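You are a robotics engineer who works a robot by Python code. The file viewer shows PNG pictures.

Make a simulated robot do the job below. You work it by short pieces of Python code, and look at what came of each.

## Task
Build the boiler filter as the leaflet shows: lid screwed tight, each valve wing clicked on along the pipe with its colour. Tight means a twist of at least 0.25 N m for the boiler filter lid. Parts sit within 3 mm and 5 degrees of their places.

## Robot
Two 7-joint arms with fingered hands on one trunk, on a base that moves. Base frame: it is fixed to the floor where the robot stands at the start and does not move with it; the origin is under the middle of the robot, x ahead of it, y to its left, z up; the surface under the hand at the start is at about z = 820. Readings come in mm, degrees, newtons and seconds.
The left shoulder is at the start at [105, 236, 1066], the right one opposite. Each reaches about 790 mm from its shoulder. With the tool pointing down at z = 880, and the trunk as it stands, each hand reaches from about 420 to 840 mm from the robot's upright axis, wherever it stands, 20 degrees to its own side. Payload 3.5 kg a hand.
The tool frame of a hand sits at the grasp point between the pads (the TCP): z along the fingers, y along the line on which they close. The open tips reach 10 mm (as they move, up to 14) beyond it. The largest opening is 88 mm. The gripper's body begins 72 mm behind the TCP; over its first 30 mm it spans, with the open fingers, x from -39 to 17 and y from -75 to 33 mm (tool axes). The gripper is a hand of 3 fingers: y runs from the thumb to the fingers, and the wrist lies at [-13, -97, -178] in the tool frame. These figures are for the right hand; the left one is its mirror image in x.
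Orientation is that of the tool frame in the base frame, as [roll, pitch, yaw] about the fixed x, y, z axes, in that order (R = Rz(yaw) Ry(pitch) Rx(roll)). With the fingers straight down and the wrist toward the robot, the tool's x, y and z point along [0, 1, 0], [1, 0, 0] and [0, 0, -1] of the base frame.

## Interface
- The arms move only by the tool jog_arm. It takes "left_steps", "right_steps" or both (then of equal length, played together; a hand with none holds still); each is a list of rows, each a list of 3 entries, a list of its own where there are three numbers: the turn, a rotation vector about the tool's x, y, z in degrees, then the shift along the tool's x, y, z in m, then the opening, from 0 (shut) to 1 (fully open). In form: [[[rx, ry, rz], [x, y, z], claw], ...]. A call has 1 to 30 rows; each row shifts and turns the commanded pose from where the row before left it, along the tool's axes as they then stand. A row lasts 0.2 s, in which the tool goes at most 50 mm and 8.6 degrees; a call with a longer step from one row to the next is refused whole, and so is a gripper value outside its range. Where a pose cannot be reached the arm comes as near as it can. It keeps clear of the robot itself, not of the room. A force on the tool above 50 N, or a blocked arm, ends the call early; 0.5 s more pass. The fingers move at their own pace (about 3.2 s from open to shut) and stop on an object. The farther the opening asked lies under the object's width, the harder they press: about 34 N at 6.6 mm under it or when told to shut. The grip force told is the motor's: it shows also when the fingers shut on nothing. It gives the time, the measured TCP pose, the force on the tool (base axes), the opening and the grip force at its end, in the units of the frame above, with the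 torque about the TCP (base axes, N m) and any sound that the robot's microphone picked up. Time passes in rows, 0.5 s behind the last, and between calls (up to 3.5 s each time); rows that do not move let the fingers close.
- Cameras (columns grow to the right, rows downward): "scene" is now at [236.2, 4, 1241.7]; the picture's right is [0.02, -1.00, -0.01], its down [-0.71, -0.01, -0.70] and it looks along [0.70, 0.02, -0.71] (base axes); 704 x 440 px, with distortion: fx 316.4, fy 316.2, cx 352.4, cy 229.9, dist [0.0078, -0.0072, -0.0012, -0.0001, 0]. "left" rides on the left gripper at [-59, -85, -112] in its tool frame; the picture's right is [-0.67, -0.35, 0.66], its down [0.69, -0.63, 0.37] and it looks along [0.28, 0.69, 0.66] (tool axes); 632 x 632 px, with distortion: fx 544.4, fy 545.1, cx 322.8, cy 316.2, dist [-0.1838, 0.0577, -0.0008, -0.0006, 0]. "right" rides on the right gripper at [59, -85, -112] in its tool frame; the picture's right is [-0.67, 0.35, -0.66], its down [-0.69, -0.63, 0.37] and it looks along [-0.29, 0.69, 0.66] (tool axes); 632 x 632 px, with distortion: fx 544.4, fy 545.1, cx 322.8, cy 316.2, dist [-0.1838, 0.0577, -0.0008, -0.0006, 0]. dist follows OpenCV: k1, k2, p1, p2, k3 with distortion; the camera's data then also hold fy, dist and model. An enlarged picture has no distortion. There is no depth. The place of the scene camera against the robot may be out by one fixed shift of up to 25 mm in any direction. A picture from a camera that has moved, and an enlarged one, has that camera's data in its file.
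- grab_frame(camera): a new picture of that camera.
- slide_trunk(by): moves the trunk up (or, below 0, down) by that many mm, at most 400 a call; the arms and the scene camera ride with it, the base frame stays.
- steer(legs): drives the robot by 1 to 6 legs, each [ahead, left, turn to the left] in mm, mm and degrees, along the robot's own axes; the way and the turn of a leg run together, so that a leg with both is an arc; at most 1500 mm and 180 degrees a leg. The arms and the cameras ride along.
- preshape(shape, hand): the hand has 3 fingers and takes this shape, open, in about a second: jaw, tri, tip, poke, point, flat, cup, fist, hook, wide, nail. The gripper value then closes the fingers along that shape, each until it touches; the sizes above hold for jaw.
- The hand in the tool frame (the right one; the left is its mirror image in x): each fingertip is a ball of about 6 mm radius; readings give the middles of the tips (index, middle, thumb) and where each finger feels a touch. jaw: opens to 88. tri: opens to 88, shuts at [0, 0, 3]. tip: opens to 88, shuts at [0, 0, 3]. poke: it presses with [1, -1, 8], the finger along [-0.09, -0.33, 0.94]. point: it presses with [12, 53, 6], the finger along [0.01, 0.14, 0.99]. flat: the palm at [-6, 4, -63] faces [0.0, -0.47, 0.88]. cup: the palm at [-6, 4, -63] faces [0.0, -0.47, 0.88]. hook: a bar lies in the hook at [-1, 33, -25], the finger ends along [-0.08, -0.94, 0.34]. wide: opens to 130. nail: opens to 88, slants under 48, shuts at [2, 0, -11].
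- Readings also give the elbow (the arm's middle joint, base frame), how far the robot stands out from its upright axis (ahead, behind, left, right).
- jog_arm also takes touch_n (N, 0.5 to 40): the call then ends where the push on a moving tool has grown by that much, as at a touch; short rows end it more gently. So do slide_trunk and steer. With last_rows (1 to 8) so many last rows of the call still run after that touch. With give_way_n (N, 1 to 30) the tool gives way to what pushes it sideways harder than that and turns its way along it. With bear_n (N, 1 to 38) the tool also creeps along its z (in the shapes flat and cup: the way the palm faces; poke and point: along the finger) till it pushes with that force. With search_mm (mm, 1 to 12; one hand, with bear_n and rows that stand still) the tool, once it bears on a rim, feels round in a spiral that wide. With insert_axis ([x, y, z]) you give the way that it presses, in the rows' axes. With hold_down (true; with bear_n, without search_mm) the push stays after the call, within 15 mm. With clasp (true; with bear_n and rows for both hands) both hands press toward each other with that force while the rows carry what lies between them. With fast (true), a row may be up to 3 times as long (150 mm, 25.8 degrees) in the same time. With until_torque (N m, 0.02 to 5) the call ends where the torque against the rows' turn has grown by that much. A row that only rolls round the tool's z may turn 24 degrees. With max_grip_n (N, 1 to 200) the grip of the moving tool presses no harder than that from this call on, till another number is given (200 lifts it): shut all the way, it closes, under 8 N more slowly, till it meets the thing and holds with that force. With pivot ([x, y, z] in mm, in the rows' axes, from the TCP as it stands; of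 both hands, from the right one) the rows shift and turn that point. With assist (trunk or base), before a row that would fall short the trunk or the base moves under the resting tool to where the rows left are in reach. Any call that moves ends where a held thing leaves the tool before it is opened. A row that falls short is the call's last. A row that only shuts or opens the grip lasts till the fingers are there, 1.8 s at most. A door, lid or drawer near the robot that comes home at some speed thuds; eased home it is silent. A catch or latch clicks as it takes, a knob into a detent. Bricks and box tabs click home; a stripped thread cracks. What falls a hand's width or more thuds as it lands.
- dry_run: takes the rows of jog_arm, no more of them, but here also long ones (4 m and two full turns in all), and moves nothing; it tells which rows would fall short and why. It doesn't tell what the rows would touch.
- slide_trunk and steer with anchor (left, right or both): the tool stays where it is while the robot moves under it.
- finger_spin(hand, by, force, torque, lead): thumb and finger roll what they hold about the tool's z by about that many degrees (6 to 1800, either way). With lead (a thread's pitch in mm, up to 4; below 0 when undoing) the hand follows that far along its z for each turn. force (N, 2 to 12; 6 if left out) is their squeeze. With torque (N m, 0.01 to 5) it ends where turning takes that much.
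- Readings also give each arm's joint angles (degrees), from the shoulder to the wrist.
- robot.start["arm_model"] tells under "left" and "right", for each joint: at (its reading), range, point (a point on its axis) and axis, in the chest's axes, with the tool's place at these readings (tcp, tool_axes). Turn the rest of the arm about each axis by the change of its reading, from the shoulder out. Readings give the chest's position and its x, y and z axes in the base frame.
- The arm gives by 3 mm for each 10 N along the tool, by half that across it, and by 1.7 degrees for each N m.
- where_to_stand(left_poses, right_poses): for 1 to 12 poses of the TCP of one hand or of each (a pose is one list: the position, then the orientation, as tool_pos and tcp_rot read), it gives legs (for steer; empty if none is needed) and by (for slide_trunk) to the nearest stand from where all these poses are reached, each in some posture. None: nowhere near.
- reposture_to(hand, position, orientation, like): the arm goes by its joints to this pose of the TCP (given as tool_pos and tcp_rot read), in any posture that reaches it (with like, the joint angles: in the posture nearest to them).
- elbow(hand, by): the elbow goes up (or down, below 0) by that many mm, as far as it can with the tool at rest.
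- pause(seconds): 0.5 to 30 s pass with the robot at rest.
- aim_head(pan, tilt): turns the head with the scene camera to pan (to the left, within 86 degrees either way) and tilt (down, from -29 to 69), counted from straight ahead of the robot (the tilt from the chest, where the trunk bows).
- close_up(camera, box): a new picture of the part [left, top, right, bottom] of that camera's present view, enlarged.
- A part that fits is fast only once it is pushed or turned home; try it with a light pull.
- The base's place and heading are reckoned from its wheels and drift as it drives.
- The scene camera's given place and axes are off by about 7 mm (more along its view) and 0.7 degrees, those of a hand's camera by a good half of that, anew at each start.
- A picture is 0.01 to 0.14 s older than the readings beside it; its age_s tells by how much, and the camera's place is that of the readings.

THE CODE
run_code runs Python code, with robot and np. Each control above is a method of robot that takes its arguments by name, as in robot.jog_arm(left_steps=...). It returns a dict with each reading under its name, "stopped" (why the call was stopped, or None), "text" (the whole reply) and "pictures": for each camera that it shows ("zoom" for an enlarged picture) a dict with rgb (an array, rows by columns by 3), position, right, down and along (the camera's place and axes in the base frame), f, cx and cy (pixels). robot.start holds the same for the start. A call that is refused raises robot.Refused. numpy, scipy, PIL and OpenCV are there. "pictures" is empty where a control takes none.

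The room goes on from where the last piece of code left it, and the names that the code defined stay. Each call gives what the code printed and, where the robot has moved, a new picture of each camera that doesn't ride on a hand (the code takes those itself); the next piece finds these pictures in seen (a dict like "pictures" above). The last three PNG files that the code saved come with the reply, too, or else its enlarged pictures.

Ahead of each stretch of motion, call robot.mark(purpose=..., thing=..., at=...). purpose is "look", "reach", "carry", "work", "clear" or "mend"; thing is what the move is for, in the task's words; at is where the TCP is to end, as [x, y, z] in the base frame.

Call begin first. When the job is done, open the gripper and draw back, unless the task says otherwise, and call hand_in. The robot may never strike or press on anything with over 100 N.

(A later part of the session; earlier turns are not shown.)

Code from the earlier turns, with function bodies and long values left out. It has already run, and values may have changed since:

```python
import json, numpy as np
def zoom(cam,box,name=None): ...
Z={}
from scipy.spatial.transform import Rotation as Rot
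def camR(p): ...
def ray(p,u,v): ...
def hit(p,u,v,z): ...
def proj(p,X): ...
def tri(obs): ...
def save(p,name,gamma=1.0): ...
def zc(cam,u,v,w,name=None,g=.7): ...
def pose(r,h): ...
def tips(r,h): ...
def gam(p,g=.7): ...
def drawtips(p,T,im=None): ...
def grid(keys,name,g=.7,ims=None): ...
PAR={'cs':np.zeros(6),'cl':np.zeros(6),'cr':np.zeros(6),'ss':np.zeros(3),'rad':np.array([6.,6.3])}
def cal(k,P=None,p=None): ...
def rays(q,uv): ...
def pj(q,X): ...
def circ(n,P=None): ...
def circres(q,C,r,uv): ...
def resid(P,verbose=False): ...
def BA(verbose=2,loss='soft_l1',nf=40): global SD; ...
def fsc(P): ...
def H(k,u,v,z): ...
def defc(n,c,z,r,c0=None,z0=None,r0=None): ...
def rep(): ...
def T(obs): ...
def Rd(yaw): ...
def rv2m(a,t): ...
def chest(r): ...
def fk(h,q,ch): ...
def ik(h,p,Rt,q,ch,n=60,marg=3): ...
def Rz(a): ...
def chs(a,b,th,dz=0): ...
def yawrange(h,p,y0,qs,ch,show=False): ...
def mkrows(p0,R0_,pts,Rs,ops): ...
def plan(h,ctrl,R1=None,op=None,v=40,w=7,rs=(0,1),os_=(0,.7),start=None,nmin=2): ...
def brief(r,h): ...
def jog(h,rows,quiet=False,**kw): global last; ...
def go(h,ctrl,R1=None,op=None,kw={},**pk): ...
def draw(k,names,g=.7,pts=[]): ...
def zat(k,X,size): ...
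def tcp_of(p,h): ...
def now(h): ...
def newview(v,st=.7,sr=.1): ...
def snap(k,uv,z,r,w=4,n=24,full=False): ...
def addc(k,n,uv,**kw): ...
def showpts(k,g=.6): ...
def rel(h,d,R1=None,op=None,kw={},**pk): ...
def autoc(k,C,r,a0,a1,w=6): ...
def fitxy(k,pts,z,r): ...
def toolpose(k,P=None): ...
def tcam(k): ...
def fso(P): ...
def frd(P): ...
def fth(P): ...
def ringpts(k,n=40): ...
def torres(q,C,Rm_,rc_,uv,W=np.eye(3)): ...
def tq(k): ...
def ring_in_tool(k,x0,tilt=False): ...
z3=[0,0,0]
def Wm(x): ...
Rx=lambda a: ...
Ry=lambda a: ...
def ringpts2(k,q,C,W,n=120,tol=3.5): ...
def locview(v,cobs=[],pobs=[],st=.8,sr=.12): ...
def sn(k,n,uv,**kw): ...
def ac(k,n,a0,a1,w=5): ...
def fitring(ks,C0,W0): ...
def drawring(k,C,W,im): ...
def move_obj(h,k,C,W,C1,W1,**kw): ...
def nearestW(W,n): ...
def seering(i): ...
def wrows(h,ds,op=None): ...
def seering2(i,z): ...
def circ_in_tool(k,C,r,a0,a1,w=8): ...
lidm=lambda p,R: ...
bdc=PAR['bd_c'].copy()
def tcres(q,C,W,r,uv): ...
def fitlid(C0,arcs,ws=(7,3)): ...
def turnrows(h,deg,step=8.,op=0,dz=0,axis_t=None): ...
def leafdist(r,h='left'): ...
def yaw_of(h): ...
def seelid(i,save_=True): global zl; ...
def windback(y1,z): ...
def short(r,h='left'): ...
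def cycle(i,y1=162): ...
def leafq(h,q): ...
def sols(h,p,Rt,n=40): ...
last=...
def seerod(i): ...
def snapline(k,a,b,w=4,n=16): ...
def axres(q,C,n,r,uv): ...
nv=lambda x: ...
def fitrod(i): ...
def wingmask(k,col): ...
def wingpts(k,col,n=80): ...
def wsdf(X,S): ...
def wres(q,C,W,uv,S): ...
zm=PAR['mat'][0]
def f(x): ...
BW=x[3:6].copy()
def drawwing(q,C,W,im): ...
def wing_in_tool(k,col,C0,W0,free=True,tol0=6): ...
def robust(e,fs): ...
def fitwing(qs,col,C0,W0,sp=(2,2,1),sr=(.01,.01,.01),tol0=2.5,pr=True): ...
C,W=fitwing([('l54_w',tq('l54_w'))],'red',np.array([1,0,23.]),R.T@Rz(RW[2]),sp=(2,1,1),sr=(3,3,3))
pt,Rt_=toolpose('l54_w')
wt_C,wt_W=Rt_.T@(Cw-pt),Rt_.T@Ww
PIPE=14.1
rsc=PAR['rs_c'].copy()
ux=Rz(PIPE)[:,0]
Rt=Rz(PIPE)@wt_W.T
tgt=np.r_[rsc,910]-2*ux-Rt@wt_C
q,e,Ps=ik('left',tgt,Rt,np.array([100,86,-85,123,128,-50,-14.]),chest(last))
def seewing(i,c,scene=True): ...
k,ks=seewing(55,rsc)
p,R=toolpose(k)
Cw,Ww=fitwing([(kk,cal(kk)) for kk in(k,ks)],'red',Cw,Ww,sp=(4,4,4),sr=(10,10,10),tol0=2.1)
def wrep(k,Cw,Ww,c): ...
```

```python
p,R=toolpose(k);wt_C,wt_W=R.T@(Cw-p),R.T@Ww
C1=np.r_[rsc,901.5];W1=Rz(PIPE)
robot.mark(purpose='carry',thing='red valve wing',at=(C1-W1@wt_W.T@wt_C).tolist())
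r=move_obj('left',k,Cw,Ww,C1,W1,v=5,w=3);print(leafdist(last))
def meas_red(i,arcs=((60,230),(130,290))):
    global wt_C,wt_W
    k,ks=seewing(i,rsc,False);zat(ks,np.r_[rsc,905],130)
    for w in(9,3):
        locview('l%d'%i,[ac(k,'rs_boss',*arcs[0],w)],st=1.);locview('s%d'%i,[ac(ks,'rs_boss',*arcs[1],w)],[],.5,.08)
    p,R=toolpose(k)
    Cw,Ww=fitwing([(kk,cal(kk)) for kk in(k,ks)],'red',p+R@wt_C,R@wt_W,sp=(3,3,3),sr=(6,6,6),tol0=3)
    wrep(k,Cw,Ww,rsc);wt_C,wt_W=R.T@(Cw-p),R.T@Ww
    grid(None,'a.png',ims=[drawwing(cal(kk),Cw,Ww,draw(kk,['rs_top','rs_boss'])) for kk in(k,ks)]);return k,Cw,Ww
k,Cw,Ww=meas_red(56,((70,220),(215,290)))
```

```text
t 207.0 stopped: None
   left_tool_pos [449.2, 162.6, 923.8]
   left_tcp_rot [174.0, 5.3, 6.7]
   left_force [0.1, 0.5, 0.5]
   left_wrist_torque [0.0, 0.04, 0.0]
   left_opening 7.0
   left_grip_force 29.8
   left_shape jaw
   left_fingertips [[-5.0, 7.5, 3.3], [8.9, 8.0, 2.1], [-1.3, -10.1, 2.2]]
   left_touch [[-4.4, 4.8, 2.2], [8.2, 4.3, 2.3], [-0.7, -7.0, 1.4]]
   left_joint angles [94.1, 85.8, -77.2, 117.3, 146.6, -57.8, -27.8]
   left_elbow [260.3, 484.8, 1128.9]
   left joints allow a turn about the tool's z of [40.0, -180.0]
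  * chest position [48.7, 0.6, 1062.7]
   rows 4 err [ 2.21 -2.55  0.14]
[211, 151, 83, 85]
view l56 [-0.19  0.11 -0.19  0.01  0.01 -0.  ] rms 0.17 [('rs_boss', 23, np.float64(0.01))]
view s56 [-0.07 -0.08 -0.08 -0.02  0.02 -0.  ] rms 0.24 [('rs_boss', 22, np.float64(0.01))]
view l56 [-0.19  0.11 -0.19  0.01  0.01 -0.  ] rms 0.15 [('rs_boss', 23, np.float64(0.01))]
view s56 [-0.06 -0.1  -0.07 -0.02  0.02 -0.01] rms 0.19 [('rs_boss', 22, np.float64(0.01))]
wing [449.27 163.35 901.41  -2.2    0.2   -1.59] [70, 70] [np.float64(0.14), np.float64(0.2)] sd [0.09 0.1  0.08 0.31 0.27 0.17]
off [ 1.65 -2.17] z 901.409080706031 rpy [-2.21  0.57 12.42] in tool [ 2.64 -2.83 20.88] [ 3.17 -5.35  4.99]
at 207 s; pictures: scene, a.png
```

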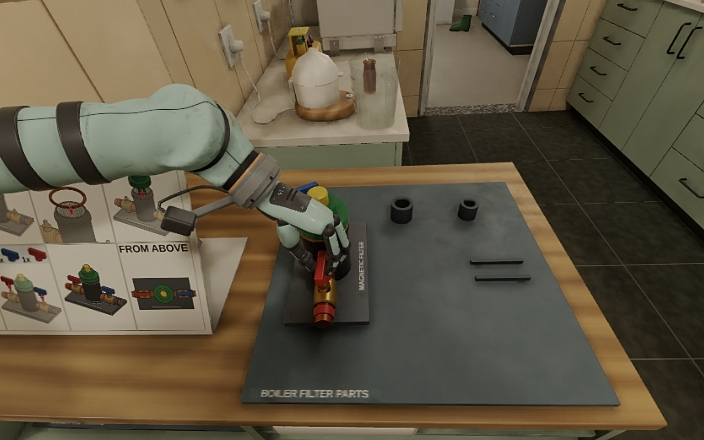

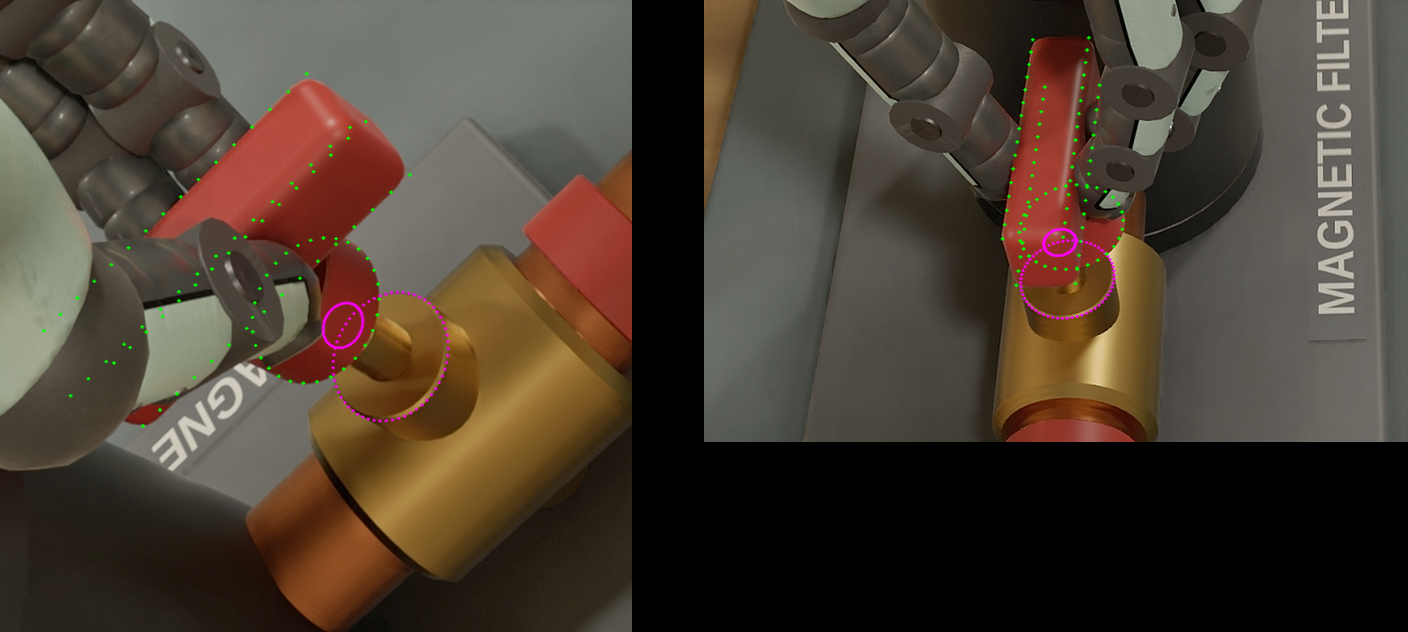

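```python
C1=np.r_[rsc,899.5]
robot.mark(purpose='carry',thing='red valve wing',at=(C1-W1@wt_W.T@wt_C).tolist())
r=move_obj('left',k,Cw,Ww,C1,W1,v=2,w=2);print(leafdist(last))
k,Cw,Ww=meas_red(57,((70,220),(215,290)))
```

```text
t 207.7 stopped: None
   left_tool_pos [447.2, 165.0, 921.6]
   left_tcp_rot [176.5, 4.9, 8.9]
   left_force [0.1, 0.7, 0.0]
   left_wrist_torque [0.01, 0.03, 0.02]
   left_opening 7.0
   left_grip_force 30.1
   left_shape jaw
   left_fingertips [[-5.0, 7.5, 3.3], [8.9, 8.0, 2.1], [-1.3, -10.1, 2.2]]
   left_touch [[-4.9, 4.6, 3.2], [8.0, 3.6, 2.4], [-0.9, -7.0, 1.5]]
   left_joint angles [95.6, 86.0, -78.5, 118.9, 142.7, -57.3, -23.0]
   left_elbow [264.5, 485.0, 1131.5]
   left joints allow a turn about the tool's z of [40.0, -180.0]
  * chest position [48.7, 0.6, 1062.7]
   rows 2 err [0.13 1.09 0.93]
[213, 154, 90, 93]
view l57 [-0.81  0.53  0.27  0.01  0.03 -0.01] rms 1.79 [('rs_boss', 12, np.float64(-0.93))]
view s57 [-0.08 -0.05 -0.07 -0.01  0.02 -0.  ] rms 0.23 [('rs_boss', 21, np.float64(0.02))]
view l57 [-0.06 -0.53 -2.    0.01  0.   -0.01] rms 0.97 [('rs_boss', 15, np.float64(0.55))]
view s57 [-0.06 -0.07 -0.06 -0.01  0.02 -0.  ] rms 0.1 [('rs_boss', 21, np.float64(-0.0))]
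wing [447.83 166.02 898.59  -0.4    0.45  -0.02] [70, 70] [np.float64(0.16), np.float64(0.25)] sd [0.1  0.11 0.08 0.35 0.3  0.18]
off [0.21 0.5 ] z 898.5863553701021 rpy [-0.33  0.28 14.19] in tool [ 2.46 -2.88 20.78] [ 2.77 -4.9   4.99]
at 208 s; pictures: scene, a.png
```

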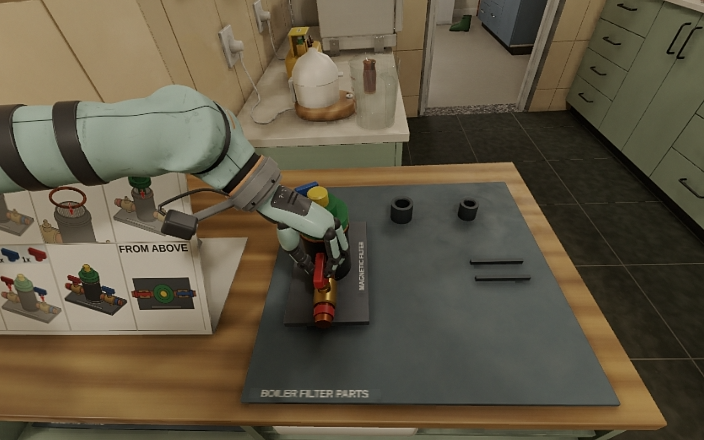

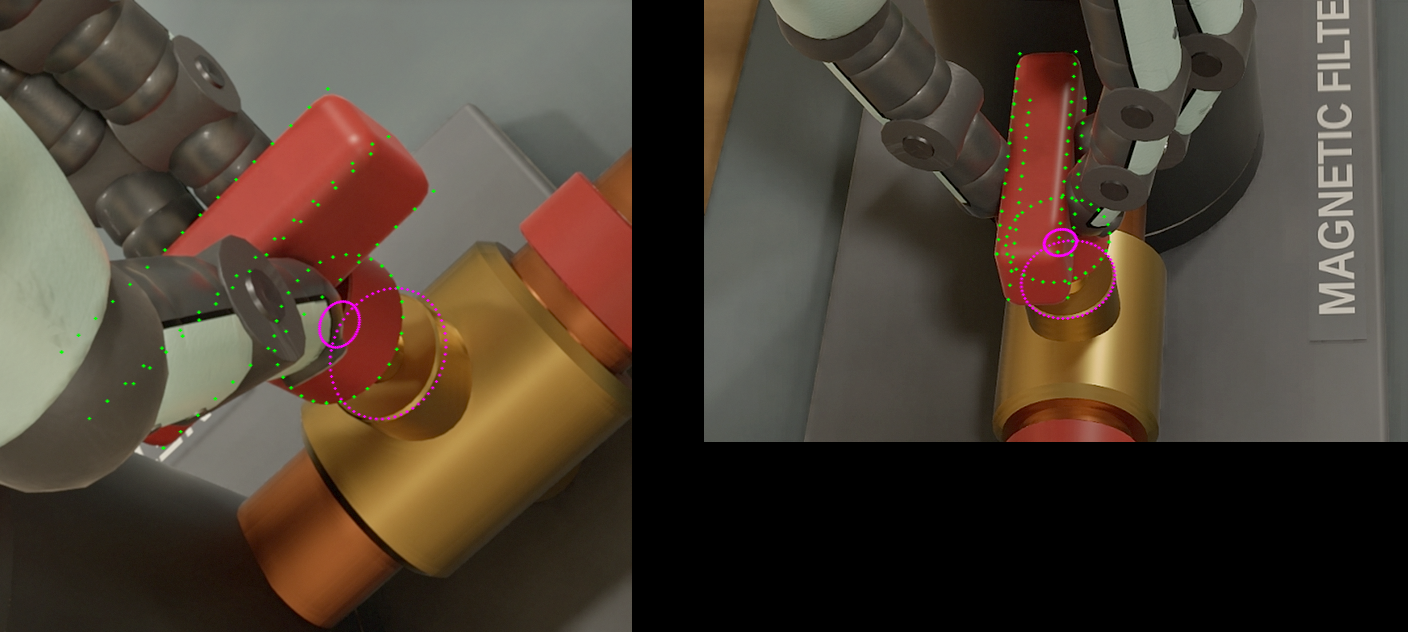

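```python
PAR['v_l57']*=0
locview('l57',[sn(k,'rs_boss',[(402,291),(428,310),(439,342),(430,385),(405,410),(378,417)],w=3)],st=1.)
ks='s57_w'
Cw,Ww=fitwing([(kk,cal(kk)) for kk in(k,ks)],'red',Cw,Ww,sp=(3,3,3),sr=(6,6,6),tol0=2.1);wrep(k,Cw,Ww,rsc)
```

```text
view l57 [-1.73  0.96  0.21  0.01  0.04 -0.01] rms 0.65 [('rs_boss', 15, np.float64(-0.42))]
wing [446.96 166.49 898.79   2.09  -0.96  -0.1 ] [70, 70] [np.float64(0.18), np.float64(0.23)] sd [0.1  0.11 0.1  0.34 0.29 0.19]
off [-0.66  0.97] z 898.7928303941982 rpy [ 1.76 -0.67 14.08] in tool [ 3.34 -1.84 22.72] [ 4.86 -5.89  4.82]
at 208 s; pictures: none, as the robot has not moved
```

```python
robot.mark(purpose='carry',thing='red valve wing',at=[447.5,164.2,909])
rows=wrows('left',[[.3,-.7,-.5],[0,0,-1.2]]+[[0,0,-1.6]]*7)
r=jog('left',rows,touch_n=6)
def meas_red2(i):
    global wt_C,wt_W
    k,ks=seewing(i,rsc,False);zat(ks,np.r_[rsc,900],130)
    p,R=toolpose(k);pr,_=pose(last,'left');PAR['v_l%d'%i][:3]=(pr-p)*.5
    PAR['v_s%d'%i]=PAR['v_s57'].copy();p,R=toolpose(k)
    grid(None,'a.png',ims=[drawwing(cal(kk),p+R@wt_C,R@wt_W,draw(kk,['rs_boss'])) for kk in(k,ks)]);return k,ks
k,ks=meas_red2(58)
```

```text
t 209.7 stopped: None
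   left_tool_pos [446.2, 162.8, 909.1]
   left_tcp_rot [176.5, 4.9, 8.9]
   left_force [-1.6, 1.1, 2.2]
   left_wrist_torque [-0.01, 0.02, -0.02]
   left_opening 6.8
   left_grip_force 30.1
   left_shape jaw
   left_fingertips [[-5.0, 7.5, 3.3], [8.9, 8.0, 2.1], [-1.3, -10.1, 2.2]]
   left_touch [[-5.2, 4.9, 3.2], [8.5, 3.7, 1.6], [0.1, -7.2, 2.2]]
   left_joint angles [94.2, 85.3, -78.7, 119.0, 141.0, -55.9, -23.6]
   left_elbow [263.4, 489.5, 1127.1]
   left joints allow a turn about the tool's z of [50.0, -170.0]
  * chest position [48.3, 0.8, 1062.8]
at 210 s; pictures: scene, a.png
```

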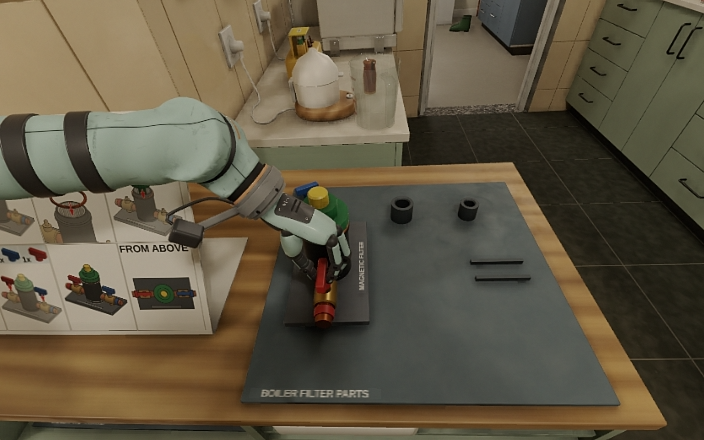

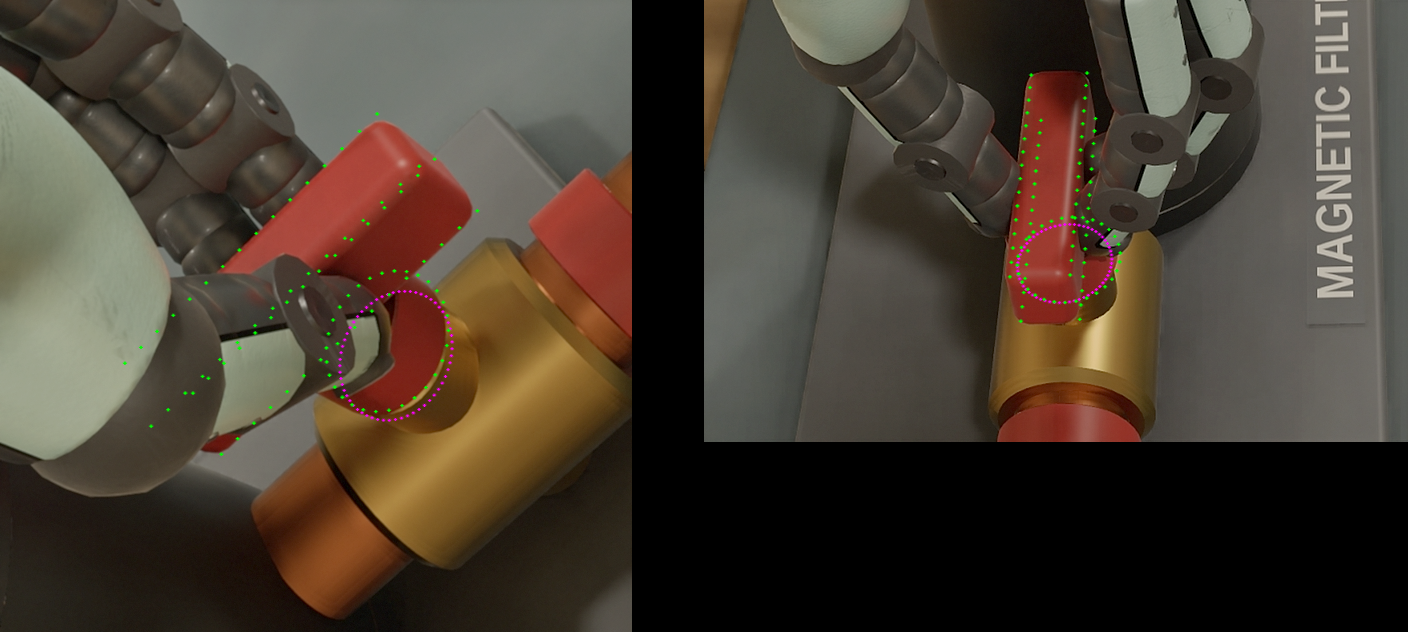

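```python
p,R=toolpose(k)
Cw,Ww=fitwing([(ks,cal(ks))],'red',np.r_[rsc,887.5],Rz(PIPE),sp=(.3,.3,2),sr=(1,1,6),tol0=2.1);wrep(k,Cw,Ww,rsc)
yw=Rot.from_matrix(Ww).as_euler('xyz',degrees=True)[2]
if abs(yw-PIPE)<1.8:
    robot.mark(purpose='work',thing='red valve wing',at=[446.2,162.8,907])
    R=pose(last,'left')[1];ax=(R.T@[0,0,-1]).tolist()
    r=jog('left',wrows('left',[[0,0,-1]]*7),touch_n=18);print(r['text'][:200])
    k,ks=meas_red2(59)
    Cw,Ww=fitwing([(ks,cal(ks))],'red',np.r_[rsc,887],Rz(PIPE),sp=(.3,.3,2),sr=(1,1,6),tol0=2.1);wrep(k,Cw,Ww,rsc)
```

```text
wing [447.63 165.19 888.33   0.55  -1.2   -0.09] [70] [np.float64(0.23)] sd [0.27 0.17 0.41 0.38 0.48 0.2 ]
off [ 0.01 -0.33] z 888.3338145050541 rpy [ 0.55 -1.2  14.01] in tool [ 3.08 -3.74 20.92] [ 3.68 -6.35  4.76]
t 211.3 stopped: None
   left_tool_pos [446.2, 164.2, 907.9]
   left_tcp_rot [176.4, 4.8, 9.0]
   left_force [0.1, 3.2, 15.6]
   left_wrist_torque [0.03, 0.01, 0.03]
   left_opening 7.2
   left_grip_force 29.6
   left_shape jaw
   left_fingertips [[-5.0, 7.5, 3.3], [8.9, 6.8, 1.6], [0.5, -9.7, 1.5]]
   left_touch [[-4.9, 4.8, 2.1], [9.2, 3.9, 2.1], [-0.1, -6.7, 2.4]]
   left_joint angles [93.7, 85.3, -78.7, 118.9, 140.6, -55.4, -24.0]
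   left_elbow [262.7, 488.8, 1125.7]
   left joints allow a turn about the tool's z of [50.0, -170.0]
  * chest position [47.2, -0.8, 1062.0]
  * heard snap
t: 211.3
left_tool_pos: [446.2, 164.2, 907.9]
left_tcp_rot: [176.4, 4.8, 9.0]
left_force: [0.1, 3.2, 15.6]
left_wrist_torque: [0.03, 0.01, 0.03]
left_opening: 7.2
left_grip_force: 29.6
left_shape: jaw
wing [447.61 165.39 886.96   0.06  -1.06  -0.33] [70] [np.float64(0.25)] sd [0.27 0.18 0.45 0.4  0.47 0.21]
off [-0.01 -0.13] z 886.9580391830456 rpy [ 0.07 -1.06 13.77] in tool [ 3.4  -2.14 20.23] [ 3.36 -6.04  4.35]
at 211 s; pictures: scene, a.png
```

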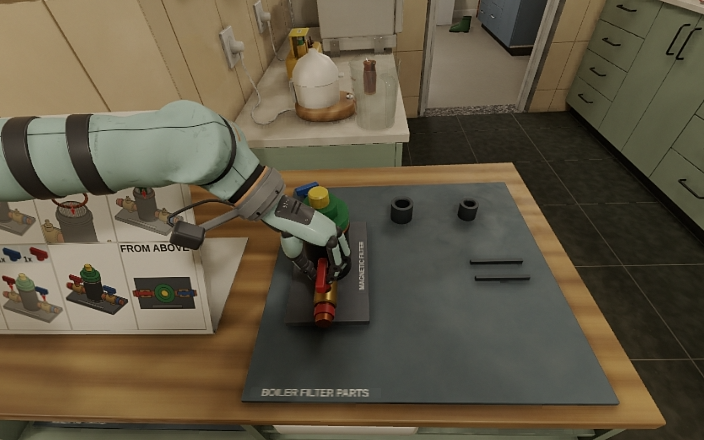

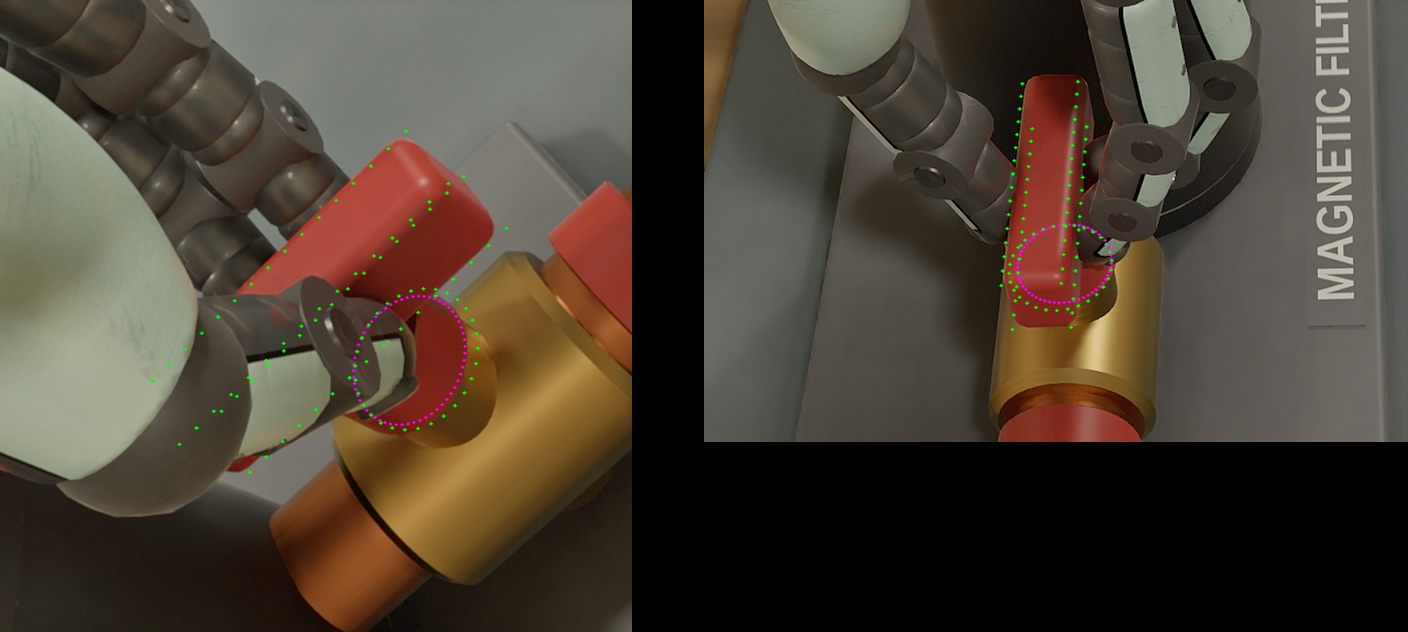

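```python
robot.mark(purpose='work',thing='red valve wing',at=[446.2,164,909])
r=jog('left',wrows('left',[[0,0,2.5],[0,0,2.5],[0,0,2],[0,0,1],[0,0,0],[0,0,0]]))
k,ks=meas_red2(60)
Cw,Ww=fitwing([(ks,cal(ks))],'red',np.r_[rsc,887],Rz(PIPE),sp=(.3,.3,2),sr=(1,1,6),tol0=2.1);wrep(k,Cw,Ww,rsc)
```

```text
t 212.6 stopped: None
   left_tool_pos [445.4, 165.8, 909.0]
   left_tcp_rot [176.6, 5.0, 9.0]
   left_force [-2.2, -1.6, 1.9]
   left_mean force [-1.97, -1.77, 1.32]
   left_wrist_torque [-0.02, 0.01, 0.02]
   left_opening 7.2
   left_grip_force 30.1
   left_shape jaw
   left_fingertips [[-5.0, 7.5, 3.3], [9.1, 8.8, 1.5], [0.5, -9.7, 1.5]]
   left_touch [[-4.6, 6.0, 3.7], [9.6, 4.3, 2.4], [-0.1, -7.4, 2.2]]
   left_joint angles [93.8, 85.5, -78.5, 119.0, 141.0, -55.9, -23.8]
   left_elbow [262.7, 488.8, 1125.7]
   left joints allow a turn about the tool's z of [50.0, -170.0]
  * chest position [46.4, -0.3, 1062.3]
wing [447.6  165.4  887.25  -0.    -1.02  -0.3 ] [70] [np.float64(0.24)] sd [0.27 0.18 0.44 0.4  0.47 0.21]
off [-0.02 -0.12] z 887.2539954328306 rpy [ 0.   -1.02 13.8 ] in tool [ 3.81 -2.07 21.9 ] [ 3.18 -6.22  4.57]
at 213 s; pictures: scene, a.png
```

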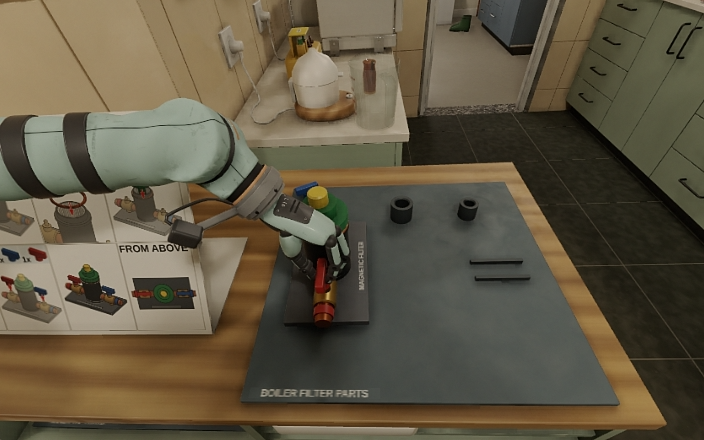

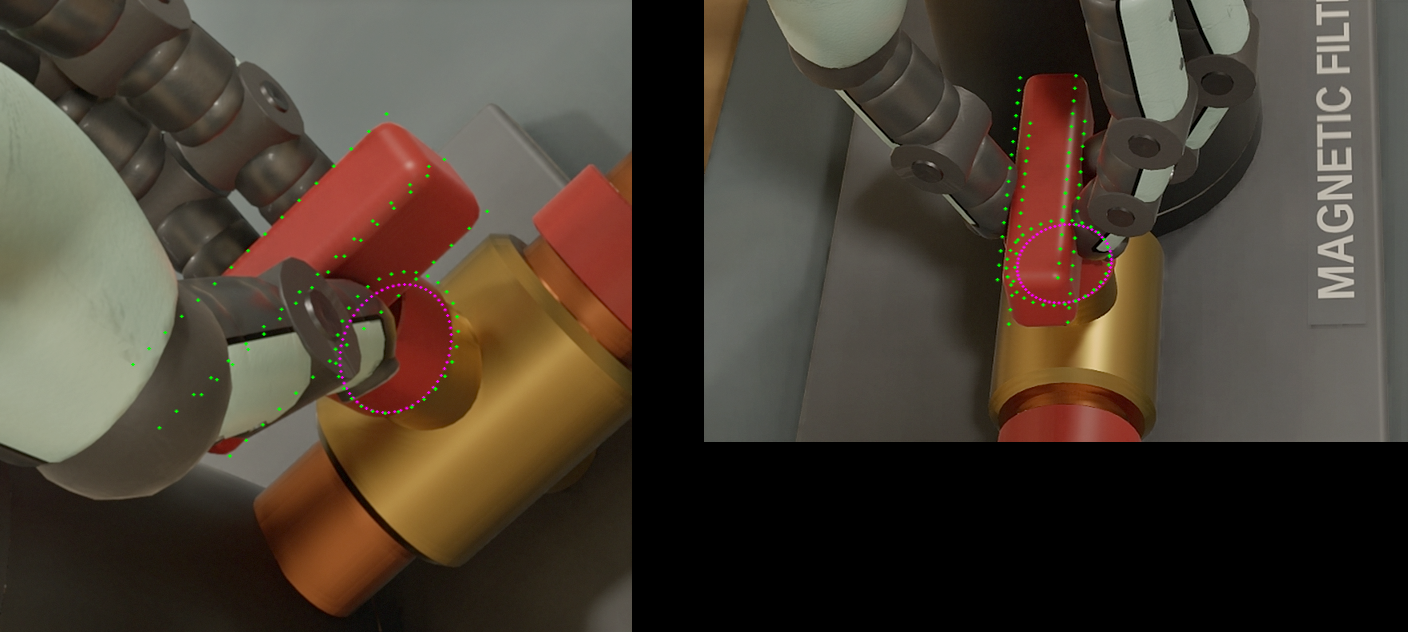

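```python
r=jog('left',wrows('left',[[0,0,1.3],[0,0,1.3],[0,0,0],[0,0,0]]),quiet=True);short(r);print(r.get('left_mean force'),r.get('heard'))
k,ks=meas_red2(61)
Cw,Ww=fitwing([(ks,cal(ks))],'red',np.r_[rsc,887],Rz(PIPE),sp=(.3,.3,2),sr=(1,1,6),tol0=2.1);wrep(k,Cw,Ww,rsc)
ch=chest(last)
A_=np.array([376,318,826.]);B_=np.array([518.5,348,1086.]);e_=np.array([-.225,.974,0])
GL=np.array([A_+(B_-A_)*a+e_*b for a in np.linspace(0,1,30) for b in np.arange(0,400,10)])
def handpts(x,R): return x+np.array([[0,55,5],[0,-55,5],[0,0,5],[0,60,-40],[-59,-85,-112],[0,0,-80],[13,-97,-178]])@R.T
def simpath(qa,qb,n=13):
    for t in np.linspace(0,1,n):
        q=qa+(qb-qa)*t;x,R,Ps,As=fk('left',q,ch);hp=handpts(x,R)
        print(round(t,2),x.round(),'low',hp[:,2].min().round(),'leaf hand',round(min(np.linalg.norm(GL-h,axis=1).min() for h in hp)),'arm',leafq('left',q),'elbow',Ps[3].round())
ql=np.array(last['left_joint angles'])
qa,e,_=ik('left',np.array([450,130,1050]),Rd(40),ql,ch);print(qa,e)
for tilt in(20,):
    qb,e,_=ik('left',np.array([680,260,1020]),Rd(130.5)@Ry(tilt),np.array([132,32,-135,55,-100,90,-125.]),ch);print(qb,e)
    simpath(qa,qb)
```

```text
t 213.5 None [445.5, 165.7, 909.5] [176.5, 5.0, 8.8] F [-2.8, -1.1, -4.5] T [0.02, -0.01, 0.07] op 7.1 30.1 [[-5.3, 5.4, 3.0], [8.8, 3.8, 1.5], [1.1, -7.6, 1.8]] []
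[-2.86, 0.18, -3.82] None
wing [447.57 165.38 887.52   0.02  -1.23  -0.27] [70] [np.float64(0.26)] sd [0.27 0.18 0.43 0.41 0.47 0.22]
off [-0.04 -0.14] z 887.5188743238223 rpy [ 0.02 -1.23 13.83] in tool [ 3.71 -2.21 22.08] [ 3.16 -6.49  4.6 ]
[122.95  84.71 -81.06 123.96 125.83 -66.7   37.25] 0.03914561372210416
[ 135.83   36.18 -137.39   54.38  -99.21   92.43 -142.97] 0.010514630529236502
0.0 [ 450.  130. 1050.] low 1045.0 leaf hand 181 arm [256, 229, 216, 206] elbow [ 258.  462. 1203.]
0.08 [ 528.  122. 1065.] low 1052.0 leaf hand 174 arm [247, 215, 198, 196] elbow [ 274.  449. 1206.]
0.17 [ 594.  115. 1089.] low 1075.0 leaf hand 192 arm [238, 201, 182, 196] elbow [ 289.  434. 1209.]
0.25 [ 644.  103. 1117.] low 1108.0 leaf hand 170 arm [231, 190, 168, 195] elbow [ 303.  418. 1212.]
0.33 [ 674.   83. 1140.] low 1112.0 leaf hand 169 arm [226, 180, 158, 190] elbow [ 316.  401. 1216.]
0.42 [ 686.   57. 1150.] low 1110.0 leaf hand 188 arm [222, 171, 151, 188] elbow [ 327.  384. 1219.]
0.5 [ 683.   31. 1139.] low 1077.0 leaf hand 190 arm [219, 165, 148, 190] elbow [ 337.  366. 1221.]
0.58 [ 674.   16. 1105.] low 1038.0 leaf hand 194 arm [218, 163, 148, 194] elbow [ 346.  347. 1224.]
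0.67 [ 666.   23. 1057.] low 1003.0 leaf hand 200 arm [217, 164, 151, 200] elbow [ 353.  328. 1226.]
0.75 [ 663.   58. 1009.] low 964.0 leaf hand 208 arm [218, 168, 158, 209] elbow [ 359.  308. 1228.]
0.83 [668. 118. 980.] low 947.0 leaf hand 219 arm [220, 176, 168, 219] elbow [ 363.  288. 1230.]
0.92 [675. 191. 982.] low 963.0 leaf hand 225 arm [225, 187, 180, 215] elbow [ 366.  268. 1231.]
1.0 [ 680.  260. 1020.] low 1015.0 leaf hand 184 arm [233, 201, 196, 190] elbow [ 368.  248. 1232.]
at 214 s; pictures: scene, a.png
```

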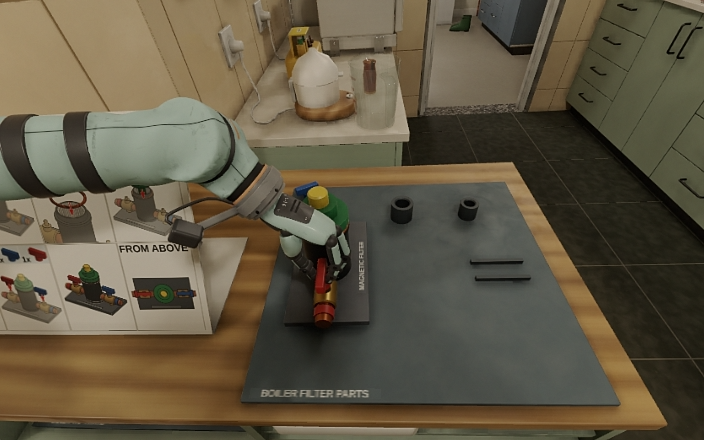

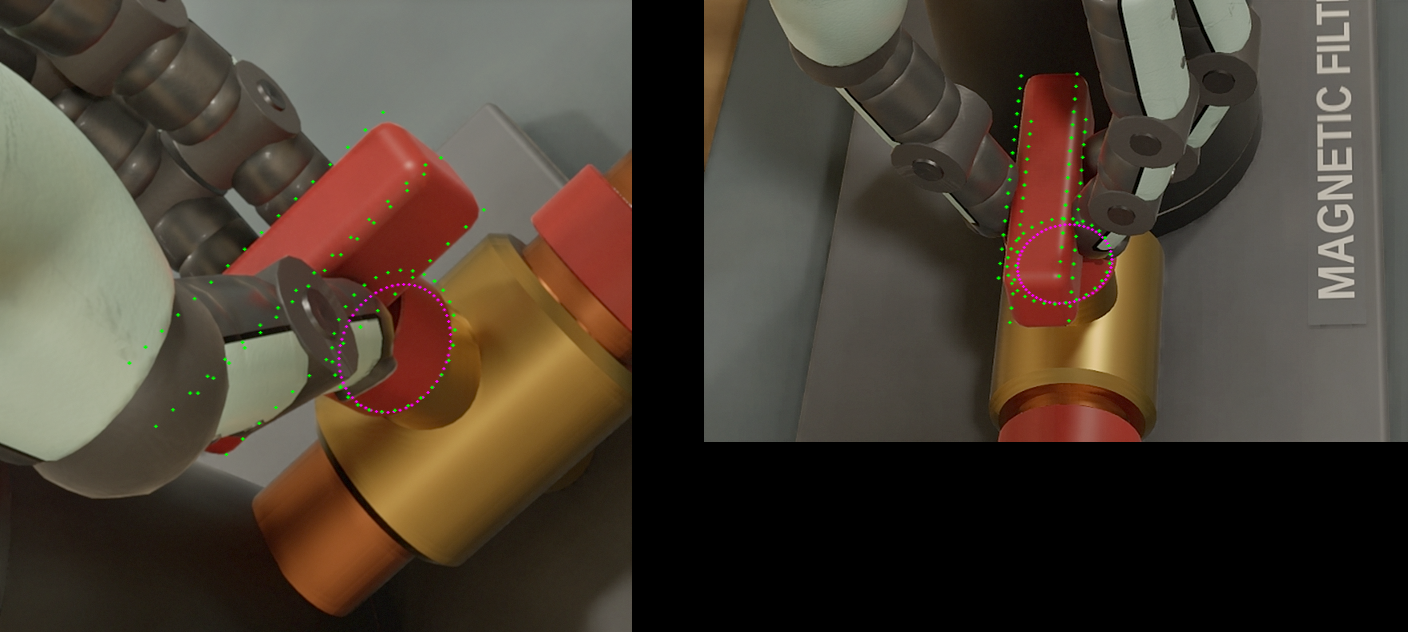

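```python
def dev(qa,qb):
    X=np.array([fk('left',qa+(qb-qa)*t,ch)[0] for t in np.linspace(0,1,25)]);a,b=X[0],X[-1]
    t=np.clip((X-a)@(b-a)/((b-a)@(b-a)),0,1);return np.linalg.norm(X-a-t[:,None]*(b-a),axis=1).max().round(),(min(a[2],b[2])-X[:,2].min()).round()
for pa,ya in(([450,110,1060],40),([470,60,1060],60),([520,40,1070],70),([560,40,1070],90)):
    qa,e,_=ik('left',np.array(pa),Rd(ya),ql,ch)
    for pb in([680,260,1020],[670,220,1050]):
        qb,e2,_=ik('left',np.array(pb),Rd(130.5)@Ry(15),np.array([132,32,-138,55,-100,90,-125.]),ch)
        print(pa,ya,pb,qa.round(),qb.round(),round(e+e2,1),dev(qa,qb))
```

```text
[450, 110, 1060] 40 [680, 260, 1020] [126.  81. -82. 122. 126. -67.  40.] [ 137.   40. -137.   59.  -98.   88. -137.] 0.0 (np.float64(228.0), np.float64(32.0))
[450, 110, 1060] 40 [670, 220, 1050] [126.  81. -82. 122. 126. -67.  40.] [ 141.   36. -136.   58.  -97.   93. -139.] 0.0 (np.float64(227.0), np.float64(39.0))
[470, 60, 1060] 60 [680, 260, 1020] [135.  68. -90. 120. 114. -72.  75.] [ 137.   40. -137.   59.  -98.   88. -137.] 0.0 (np.float64(217.0), np.float64(26.0))
[470, 60, 1060] 60 [670, 220, 1050] [135.  68. -90. 120. 114. -72.  75.] [ 141.   36. -136.   58.  -97.   93. -139.] 0.0 (np.float64(220.0), np.float64(32.0))
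[520, 40, 1070] 70 [680, 260, 1020] [137.  59. -94. 107. 114. -74.  82.] [ 137.   40. -137.   59.  -98.   88. -137.] 0.0 (np.float64(205.0), np.float64(20.0))
[520, 40, 1070] 70 [670, 220, 1050] [137.  59. -94. 107. 114. -74.  82.] [ 141.   36. -136.   58.  -97.   93. -139.] 0.0 (np.float64(209.0), np.float64(26.0))
[560, 40, 1070] 90 [680, 260, 1020] [140.  51. -99.  97. 115. -83. 100.] [ 137.   40. -137.   59.  -98.   88. -137.] 0.0 (np.float64(201.0), np.float64(16.0))
[560, 40, 1070] 90 [670, 220, 1050] [140.  51. -99.  97. 115. -83. 100.] [ 141.   36. -136.   58.  -97.   93. -139.] 0.0 (np.float64(206.0), np.float64(20.0))
at 214 s; pictures: none, as the robot has not moved
```

```python
for pa,ya,rxa in(([445,130,1040],30,0),([460,90,1040],45,0),([460,90,1040],45,-15)):
    qa,e,_=ik('left',np.array(pa),Rd(ya)@Rx(rxa),ql,ch)
    for pb,yb,tl,rx in(([680,200,1030],130.5,15,0),([680,200,1030],130.5,0,0),([680,200,1030],115,0,-15),([700,220,1030],125,0,-20),([670,160,1030],115,0,-15),([690,200,1030],115,0,-30)):
        qb,e2,_=ik('left',np.array(pb),Rd(yb)@Ry(tl)@Rx(rx),np.array([132,32,-138,55,-100,90,-125.]),ch)
        print(pa,ya,rxa,pb,yb,tl,rx,qa.round(),qb.round(),round(e+e2,1),dev(qa,qb))
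```

```text
[445, 130, 1040] 30 0 [680, 200, 1030] 130.5 15 0 [119.  85. -79. 123. 131. -65.  23.] [ 138.   32. -135.   53.  -97.   93. -138.] 0.0 (np.float64(217.0), np.float64(43.0))
[445, 130, 1040] 30 0 [680, 200, 1030] 130.5 0 0 [119.  85. -79. 123. 131. -65.  23.] [ 140.   43. -130.   69.  -98.   79. -118.] 0.0 (np.float64(212.0), np.float64(21.0))
[445, 130, 1040] 30 0 [680, 200, 1030] 115 0 -15 [119.  85. -79. 123. 131. -65.  23.] [ 146.   49. -134.   88. -117.   63. -101.] 0.0 (np.float64(197.0), np.float64(31.0))
[445, 130, 1040] 30 0 [700, 220, 1030] 125 0 -20 [119.  85. -79. 123. 131. -65.  23.] [ 144.   43. -138.   82. -119.   68.  -95.] 0.1 (np.float64(196.0), np.float64(51.0))
[445, 130, 1040] 30 0 [670, 160, 1030] 115 0 -15 [119.  85. -79. 123. 131. -65.  23.] [ 147.   44. -133.   89. -116.   66.  -99.] 0.0 (np.float64(198.0), np.float64(34.0))
[445, 130, 1040] 30 0 [690, 200, 1030] 115 0 -30 [119.  85. -79. 123. 131. -65.  23.] [ 148.   43. -142.   95. -138.   64.  -78.] 0.1 (np.float64(185.0), np.float64(69.0))
[460, 90, 1040] 45 0 [680, 200, 1030] 130.5 15 0 [127.  76. -85. 123. 117. -65.  51.] [ 138.   32. -135.   53.  -97.   93. -138.] 0.0 (np.float64(217.0), np.float64(39.0))
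[460, 90, 1040] 45 0 [680, 200, 1030] 130.5 0 0 [127.  76. -85. 123. 117. -65.  51.] [ 140.   43. -130.   69.  -98.   79. -118.] 0.0 (np.float64(209.0), np.float64(18.0))
[460, 90, 1040] 45 0 [680, 200, 1030] 115 0 -15 [127.  76. -85. 123. 117. -65.  51.] [ 146.   49. -134.   88. -117.   63. -101.] 0.0 (np.float64(190.0), np.float64(27.0))
[460, 90, 1040] 45 0 [700, 220, 1030] 125 0 -20 [127.  76. -85. 123. 117. -65.  51.] [ 144.   43. -138.   82. -119.   68.  -95.] 0.1 (np.float64(187.0), np.float64(46.0))
[460, 90, 1040] 45 0 [670, 160, 1030] 115 0 -15 [127.  76. -85. 123. 117. -65.  51.] [ 147.   44. -133.   89. -116.   66.  -99.] 0.0 (np.float64(191.0), np.float64(31.0))
[460, 90, 1040] 45 0 [690, 200, 1030] 115 0 -30 [127.  76. -85. 123. 117. -65.  51.] [ 148.   43. -142.   95. -138.   64.  -78.] 0.1 (np.float64(172.0), np.float64(64.0))
[460, 90, 1040] 45 -15 [680, 200, 1030] 130.5 15 0 [119.  84. -81. 133.  95. -50.  57.] [ 138.   32. -135.   53.  -97.   93. -138.] 0.0 (np.float64(181.0), np.float64(52.0))
[460, 90, 1040] 45 -15 [680, 200, 1030] 130.5 0 0 [119.  84. -81. 133.  95. -50.  57.] [ 140.   43. -130.   69.  -98.   79. -118.] 0.0 (np.float64(173.0), np.float64(27.0))
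[460, 90, 1040] 45 -15 [680, 200, 1030] 115 0 -15 [119.  84. -81. 133.  95. -50.  57.] [ 146.   49. -134.   88. -117.   63. -101.] 0.0 (np.float64(155.0), np.float64(37.0))
[460, 90, 1040] 45 -15 [700, 220, 1030] 125 0 -20 [119.  84. -81. 133.  95. -50.  57.] [ 144.   43. -138.   82. -119.   68.  -95.] 0.2 (np.float64(153.0), np.float64(59.0))
[460, 90, 1040] 45 -15 [670, 160, 1030] 115 0 -15 [119.  84. -81. 133.  95. -50.  57.] [ 147.   44. -133.   89. -116.   66.  -99.] 0.0 (np.float64(158.0), np.float64(40.0))
[460, 90, 1040] 45 -15 [690, 200, 1030] 115 0 -30 [119.  84. -81. 133.  95. -50.  57.] [ 148.   43. -142.   95. -138.   64.  -78.] 0.1 (np.float64(140.0), np.float64(75.0))
at 214 s; pictures: none, as the robot has not moved
```

```python
robot.mark(purpose='clear',thing='red valve wing',at=[460,90,1040])
r=jog('left',[[z3,z3,.34]],quiet=True);short(r)
p=pose(last,'left')[0]
r=go('left',[p+[-1,0,18],p+[-8,-2,60],[445,110,1030],[460,90,1040]],Rd(45)@Rx(-15),v=28,rs=(.2,1))
ch=chest(last);qa=np.array(last['left_joint angles'])
pb=np.array([670,170,1035.]);Rb=Rd(120)@Rx(-8)
qb,e2,_=ik('left',pb,Rb,np.array([143,42,-138,78,-105,72,-108.]),ch);print(qb,e2,dev(qa,qb));simpath(qa,qb,9)
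zat('s62_w',np.r_[rsc,900],130);newview('s62',.5,.08);save(Z['s62_w'],'a.png',.7)
```

```text
t 215.3 None [446.2, 163.9, 909.6] [176.5, 4.9, 8.8] F [0.2, 0.4, 1.0] T [-0.01, 0.0, -0.04] op 30.9 0.1 None []
t 218.1 stopped: None
   left_tool_pos [460.2, 92.0, 1039.3]
   left_tcp_rot [164.8, 0.0, 45.0]
   left_force [0.6, 0.3, 0.3]
   left_wrist_torque [0.0, -0.02, 0.01]
   left_opening 30.7
   left_grip_force 0.1
   left_shape jaw
   left_fingertips [[-5.0, 19.6, 2.7], [10.5, 20.9, 2.8], [0.1, -22.3, 2.3]]
   left_joint angles [117.7, 85.4, -78.7, 134.0, 96.2, -51.0, 56.9]
   left_elbow [258.7, 468.6, 1190.0]
   left joints allow a turn about the tool's z of [90.0, -110.0]
  * chest position [47.7, 0.2, 1064.2]
   rows 9 err [ 0.2  2.  -0.7]
[ 146.25   43.21 -133.35   81.6  -103.81   68.62 -108.53] 0.05393850374352705 (np.float64(167.0), np.float64(34.0))
0.0 [ 455.   92. 1044.] low 1025.0 leaf hand 216 arm [249, 225, 218, 226] elbow [ 259.  467. 1191.]
0.12 [ 522.   69. 1079.] low 1053.0 leaf hand 225 arm [239, 211, 200, 223] elbow [ 279.  449. 1199.]
0.25 [ 564.   40. 1112.] low 1091.0 leaf hand 213 arm [234, 200, 187, 219] elbow [ 296.  427. 1209.]
0.38 [ 580.    7. 1129.] low 1100.0 leaf hand 206 arm [233, 193, 180, 218] elbow [ 311.  404. 1220.]
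0.5 [ 579.  -21. 1118.] low 1064.0 leaf hand 220 arm [236, 191, 179, 220] elbow [ 321.  379. 1233.]
0.62 [ 577.  -27. 1077.] low 1016.0 leaf hand 225 arm [243, 195, 184, 225] elbow [ 329.  353. 1245.]
0.75 [ 591.    5. 1026.] low 979.0 leaf hand 233 arm [254, 205, 194, 233] elbow [ 332.  326. 1258.]
0.88 [ 626.   78. 1001.] low 977.0 leaf hand 243 arm [267, 222, 210, 242] elbow [ 332.  299. 1270.]
1.0 [ 670.  170. 1035.] low 1022.0 leaf hand 234 arm [283, 243, 229, 225] elbow [ 329.  271. 1282.]
at 218 s; pictures: scene, a.png
```

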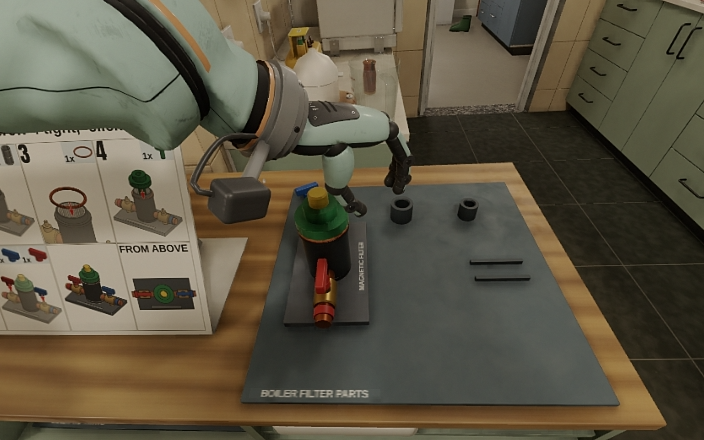

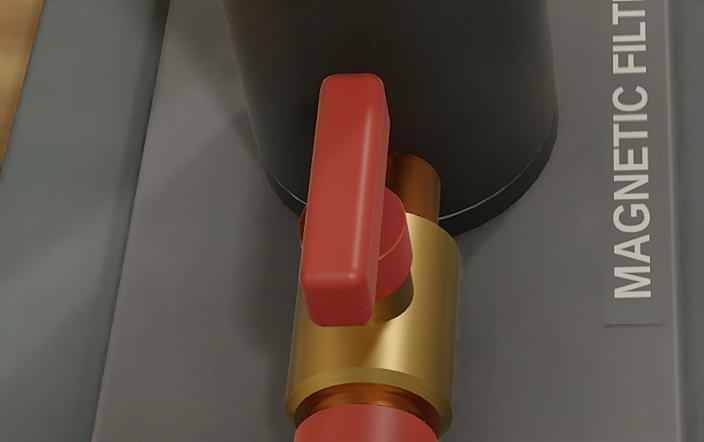

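```python
dm=min(np.linalg.norm(handpts(*fk('left',qa+(qb-qa)*t,ch)[:2])-np.r_[bdc,980],axis=1).min() for t in np.linspace(0,1,40));print(dm)
assert dm>85
robot.mark(purpose='reach',thing='blue valve wing',at=pb.tolist())
try:
    r=robot.reposture_to(hand='left',position=pb.tolist(),orientation=Rot.from_matrix(Rb).as_euler('xyz',degrees=True).tolist(),like=qb.tolist());last=r;brief(r,'left');print(leafdist(r))
except robot.Refused as ex: print('refused',ex)
```

```text
93.44816901851496
t 221.7 stopped: None
   left_tool_pos [670.5, 169.9, 1034.4]
   left_tcp_rot [172.2, -0.2, 120.0]
   left_force [0.6, 0.0, -0.1]
   left_wrist_torque [-0.02, -0.04, -0.01]
   left_opening 30.7
   left_grip_force 0.0
   left_shape jaw
   left_fingertips [[-5.1, 20.6, 2.8], [10.5, 20.9, 2.8], [0.1, -22.3, 2.3]]
   left_joint angles [146.6, 43.8, -132.7, 82.4, -104.5, 69.6, -108.7]
   left_elbow [325.5, 273.6, 1282.0]
  * chest position [48.0, -1.2, 1063.4]
[285, 245, 232, 226]
at 222 s; pictures: scene
```

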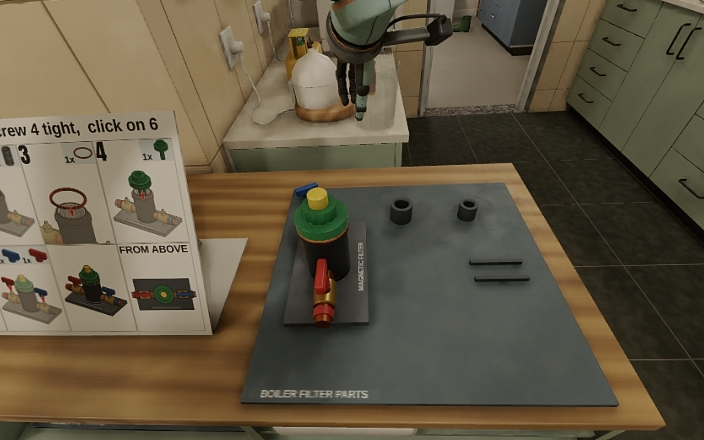

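```python
Rg=Rd(BW[2]+180)@Ry(15)
grasp=np.r_[BW[:2],zm+20.2]-Rg@[1.5,0,2.8]
tgt=grasp+[0,0,45]
q,e,Ps=ik('left',tgt,Rg,np.array(last['left_joint angles']),chest(last));print(q,e,leafq('left',q))
robot.mark(purpose='reach',thing='blue valve wing',at=tgt.tolist())
r=go('left',[tgt+[-3,-15,60],tgt],Rg,op=.34,v=28);print(leafdist(last))
Z['l63_w']=zc('left',400,400,340);newview('l63');p,R=pose(last,'left')
C,W=fitwing([('l63_w',tq('l63_w'))],'blue',R.T@(np.r_[BW[:2],zm]-p),R.T@Rz(BW[2]),sp=(2,2,.7));print(R.T@(np.r_[BW[:2],zm]-p))
save(drawwing(tq('l63_w'),C,W,gam(Z['l63_w'])),'a.png')
q,e,Ps=ik('left',grasp,Rg,np.array(last['left_joint angles']),chest(last));print(q,e,leafq('left',q))
```

```text
[ 125.82   38.64 -138.62   61.99  -98.89   73.28 -122.3 ] 0.012331298526489561 [182, 128, 121, 193]
t 224.1 stopped: None
   left_tool_pos [692.4, 282.7, 896.3]
   left_tcp_rot [179.8, -14.8, 130.4]
   left_force [1.0, 1.0, 0.2]
   left_wrist_torque [0.01, 0.02, 0.05]
   left_opening 30.7
   left_grip_force 0.1
   left_shape jaw
   left_fingertips [[-5.1, 20.6, 2.8], [10.5, 20.9, 2.8], [0.1, -22.3, 2.3]]
   left_joint angles [122.2, 43.4, -126.1, 63.7, -113.1, 81.8, -123.6]
   left_elbow [385.1, 297.7, 1172.9]
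   left joints allow a turn about the tool's z of [40.0, -40.0]
  * chest position [49.0, -1.1, 1062.4]
   rows 9 err [ 2.39 -0.95  0.51]
[167, 109, 105, 193]
wing [-12.88  -0.75  66.79  -0.     0.    -0.  ] [70] [np.float64(0.16)] sd [0.12 0.23 0.42 0.01 0.01 0.01]
[-13.07  -1.44  66.9 ]
[ 116.63   41.41 -125.69   61.83 -114.18   78.28 -119.68] 0.04341937699572697 [146, 88, 88, 203]
at 224 s; pictures: scene, a.png
```

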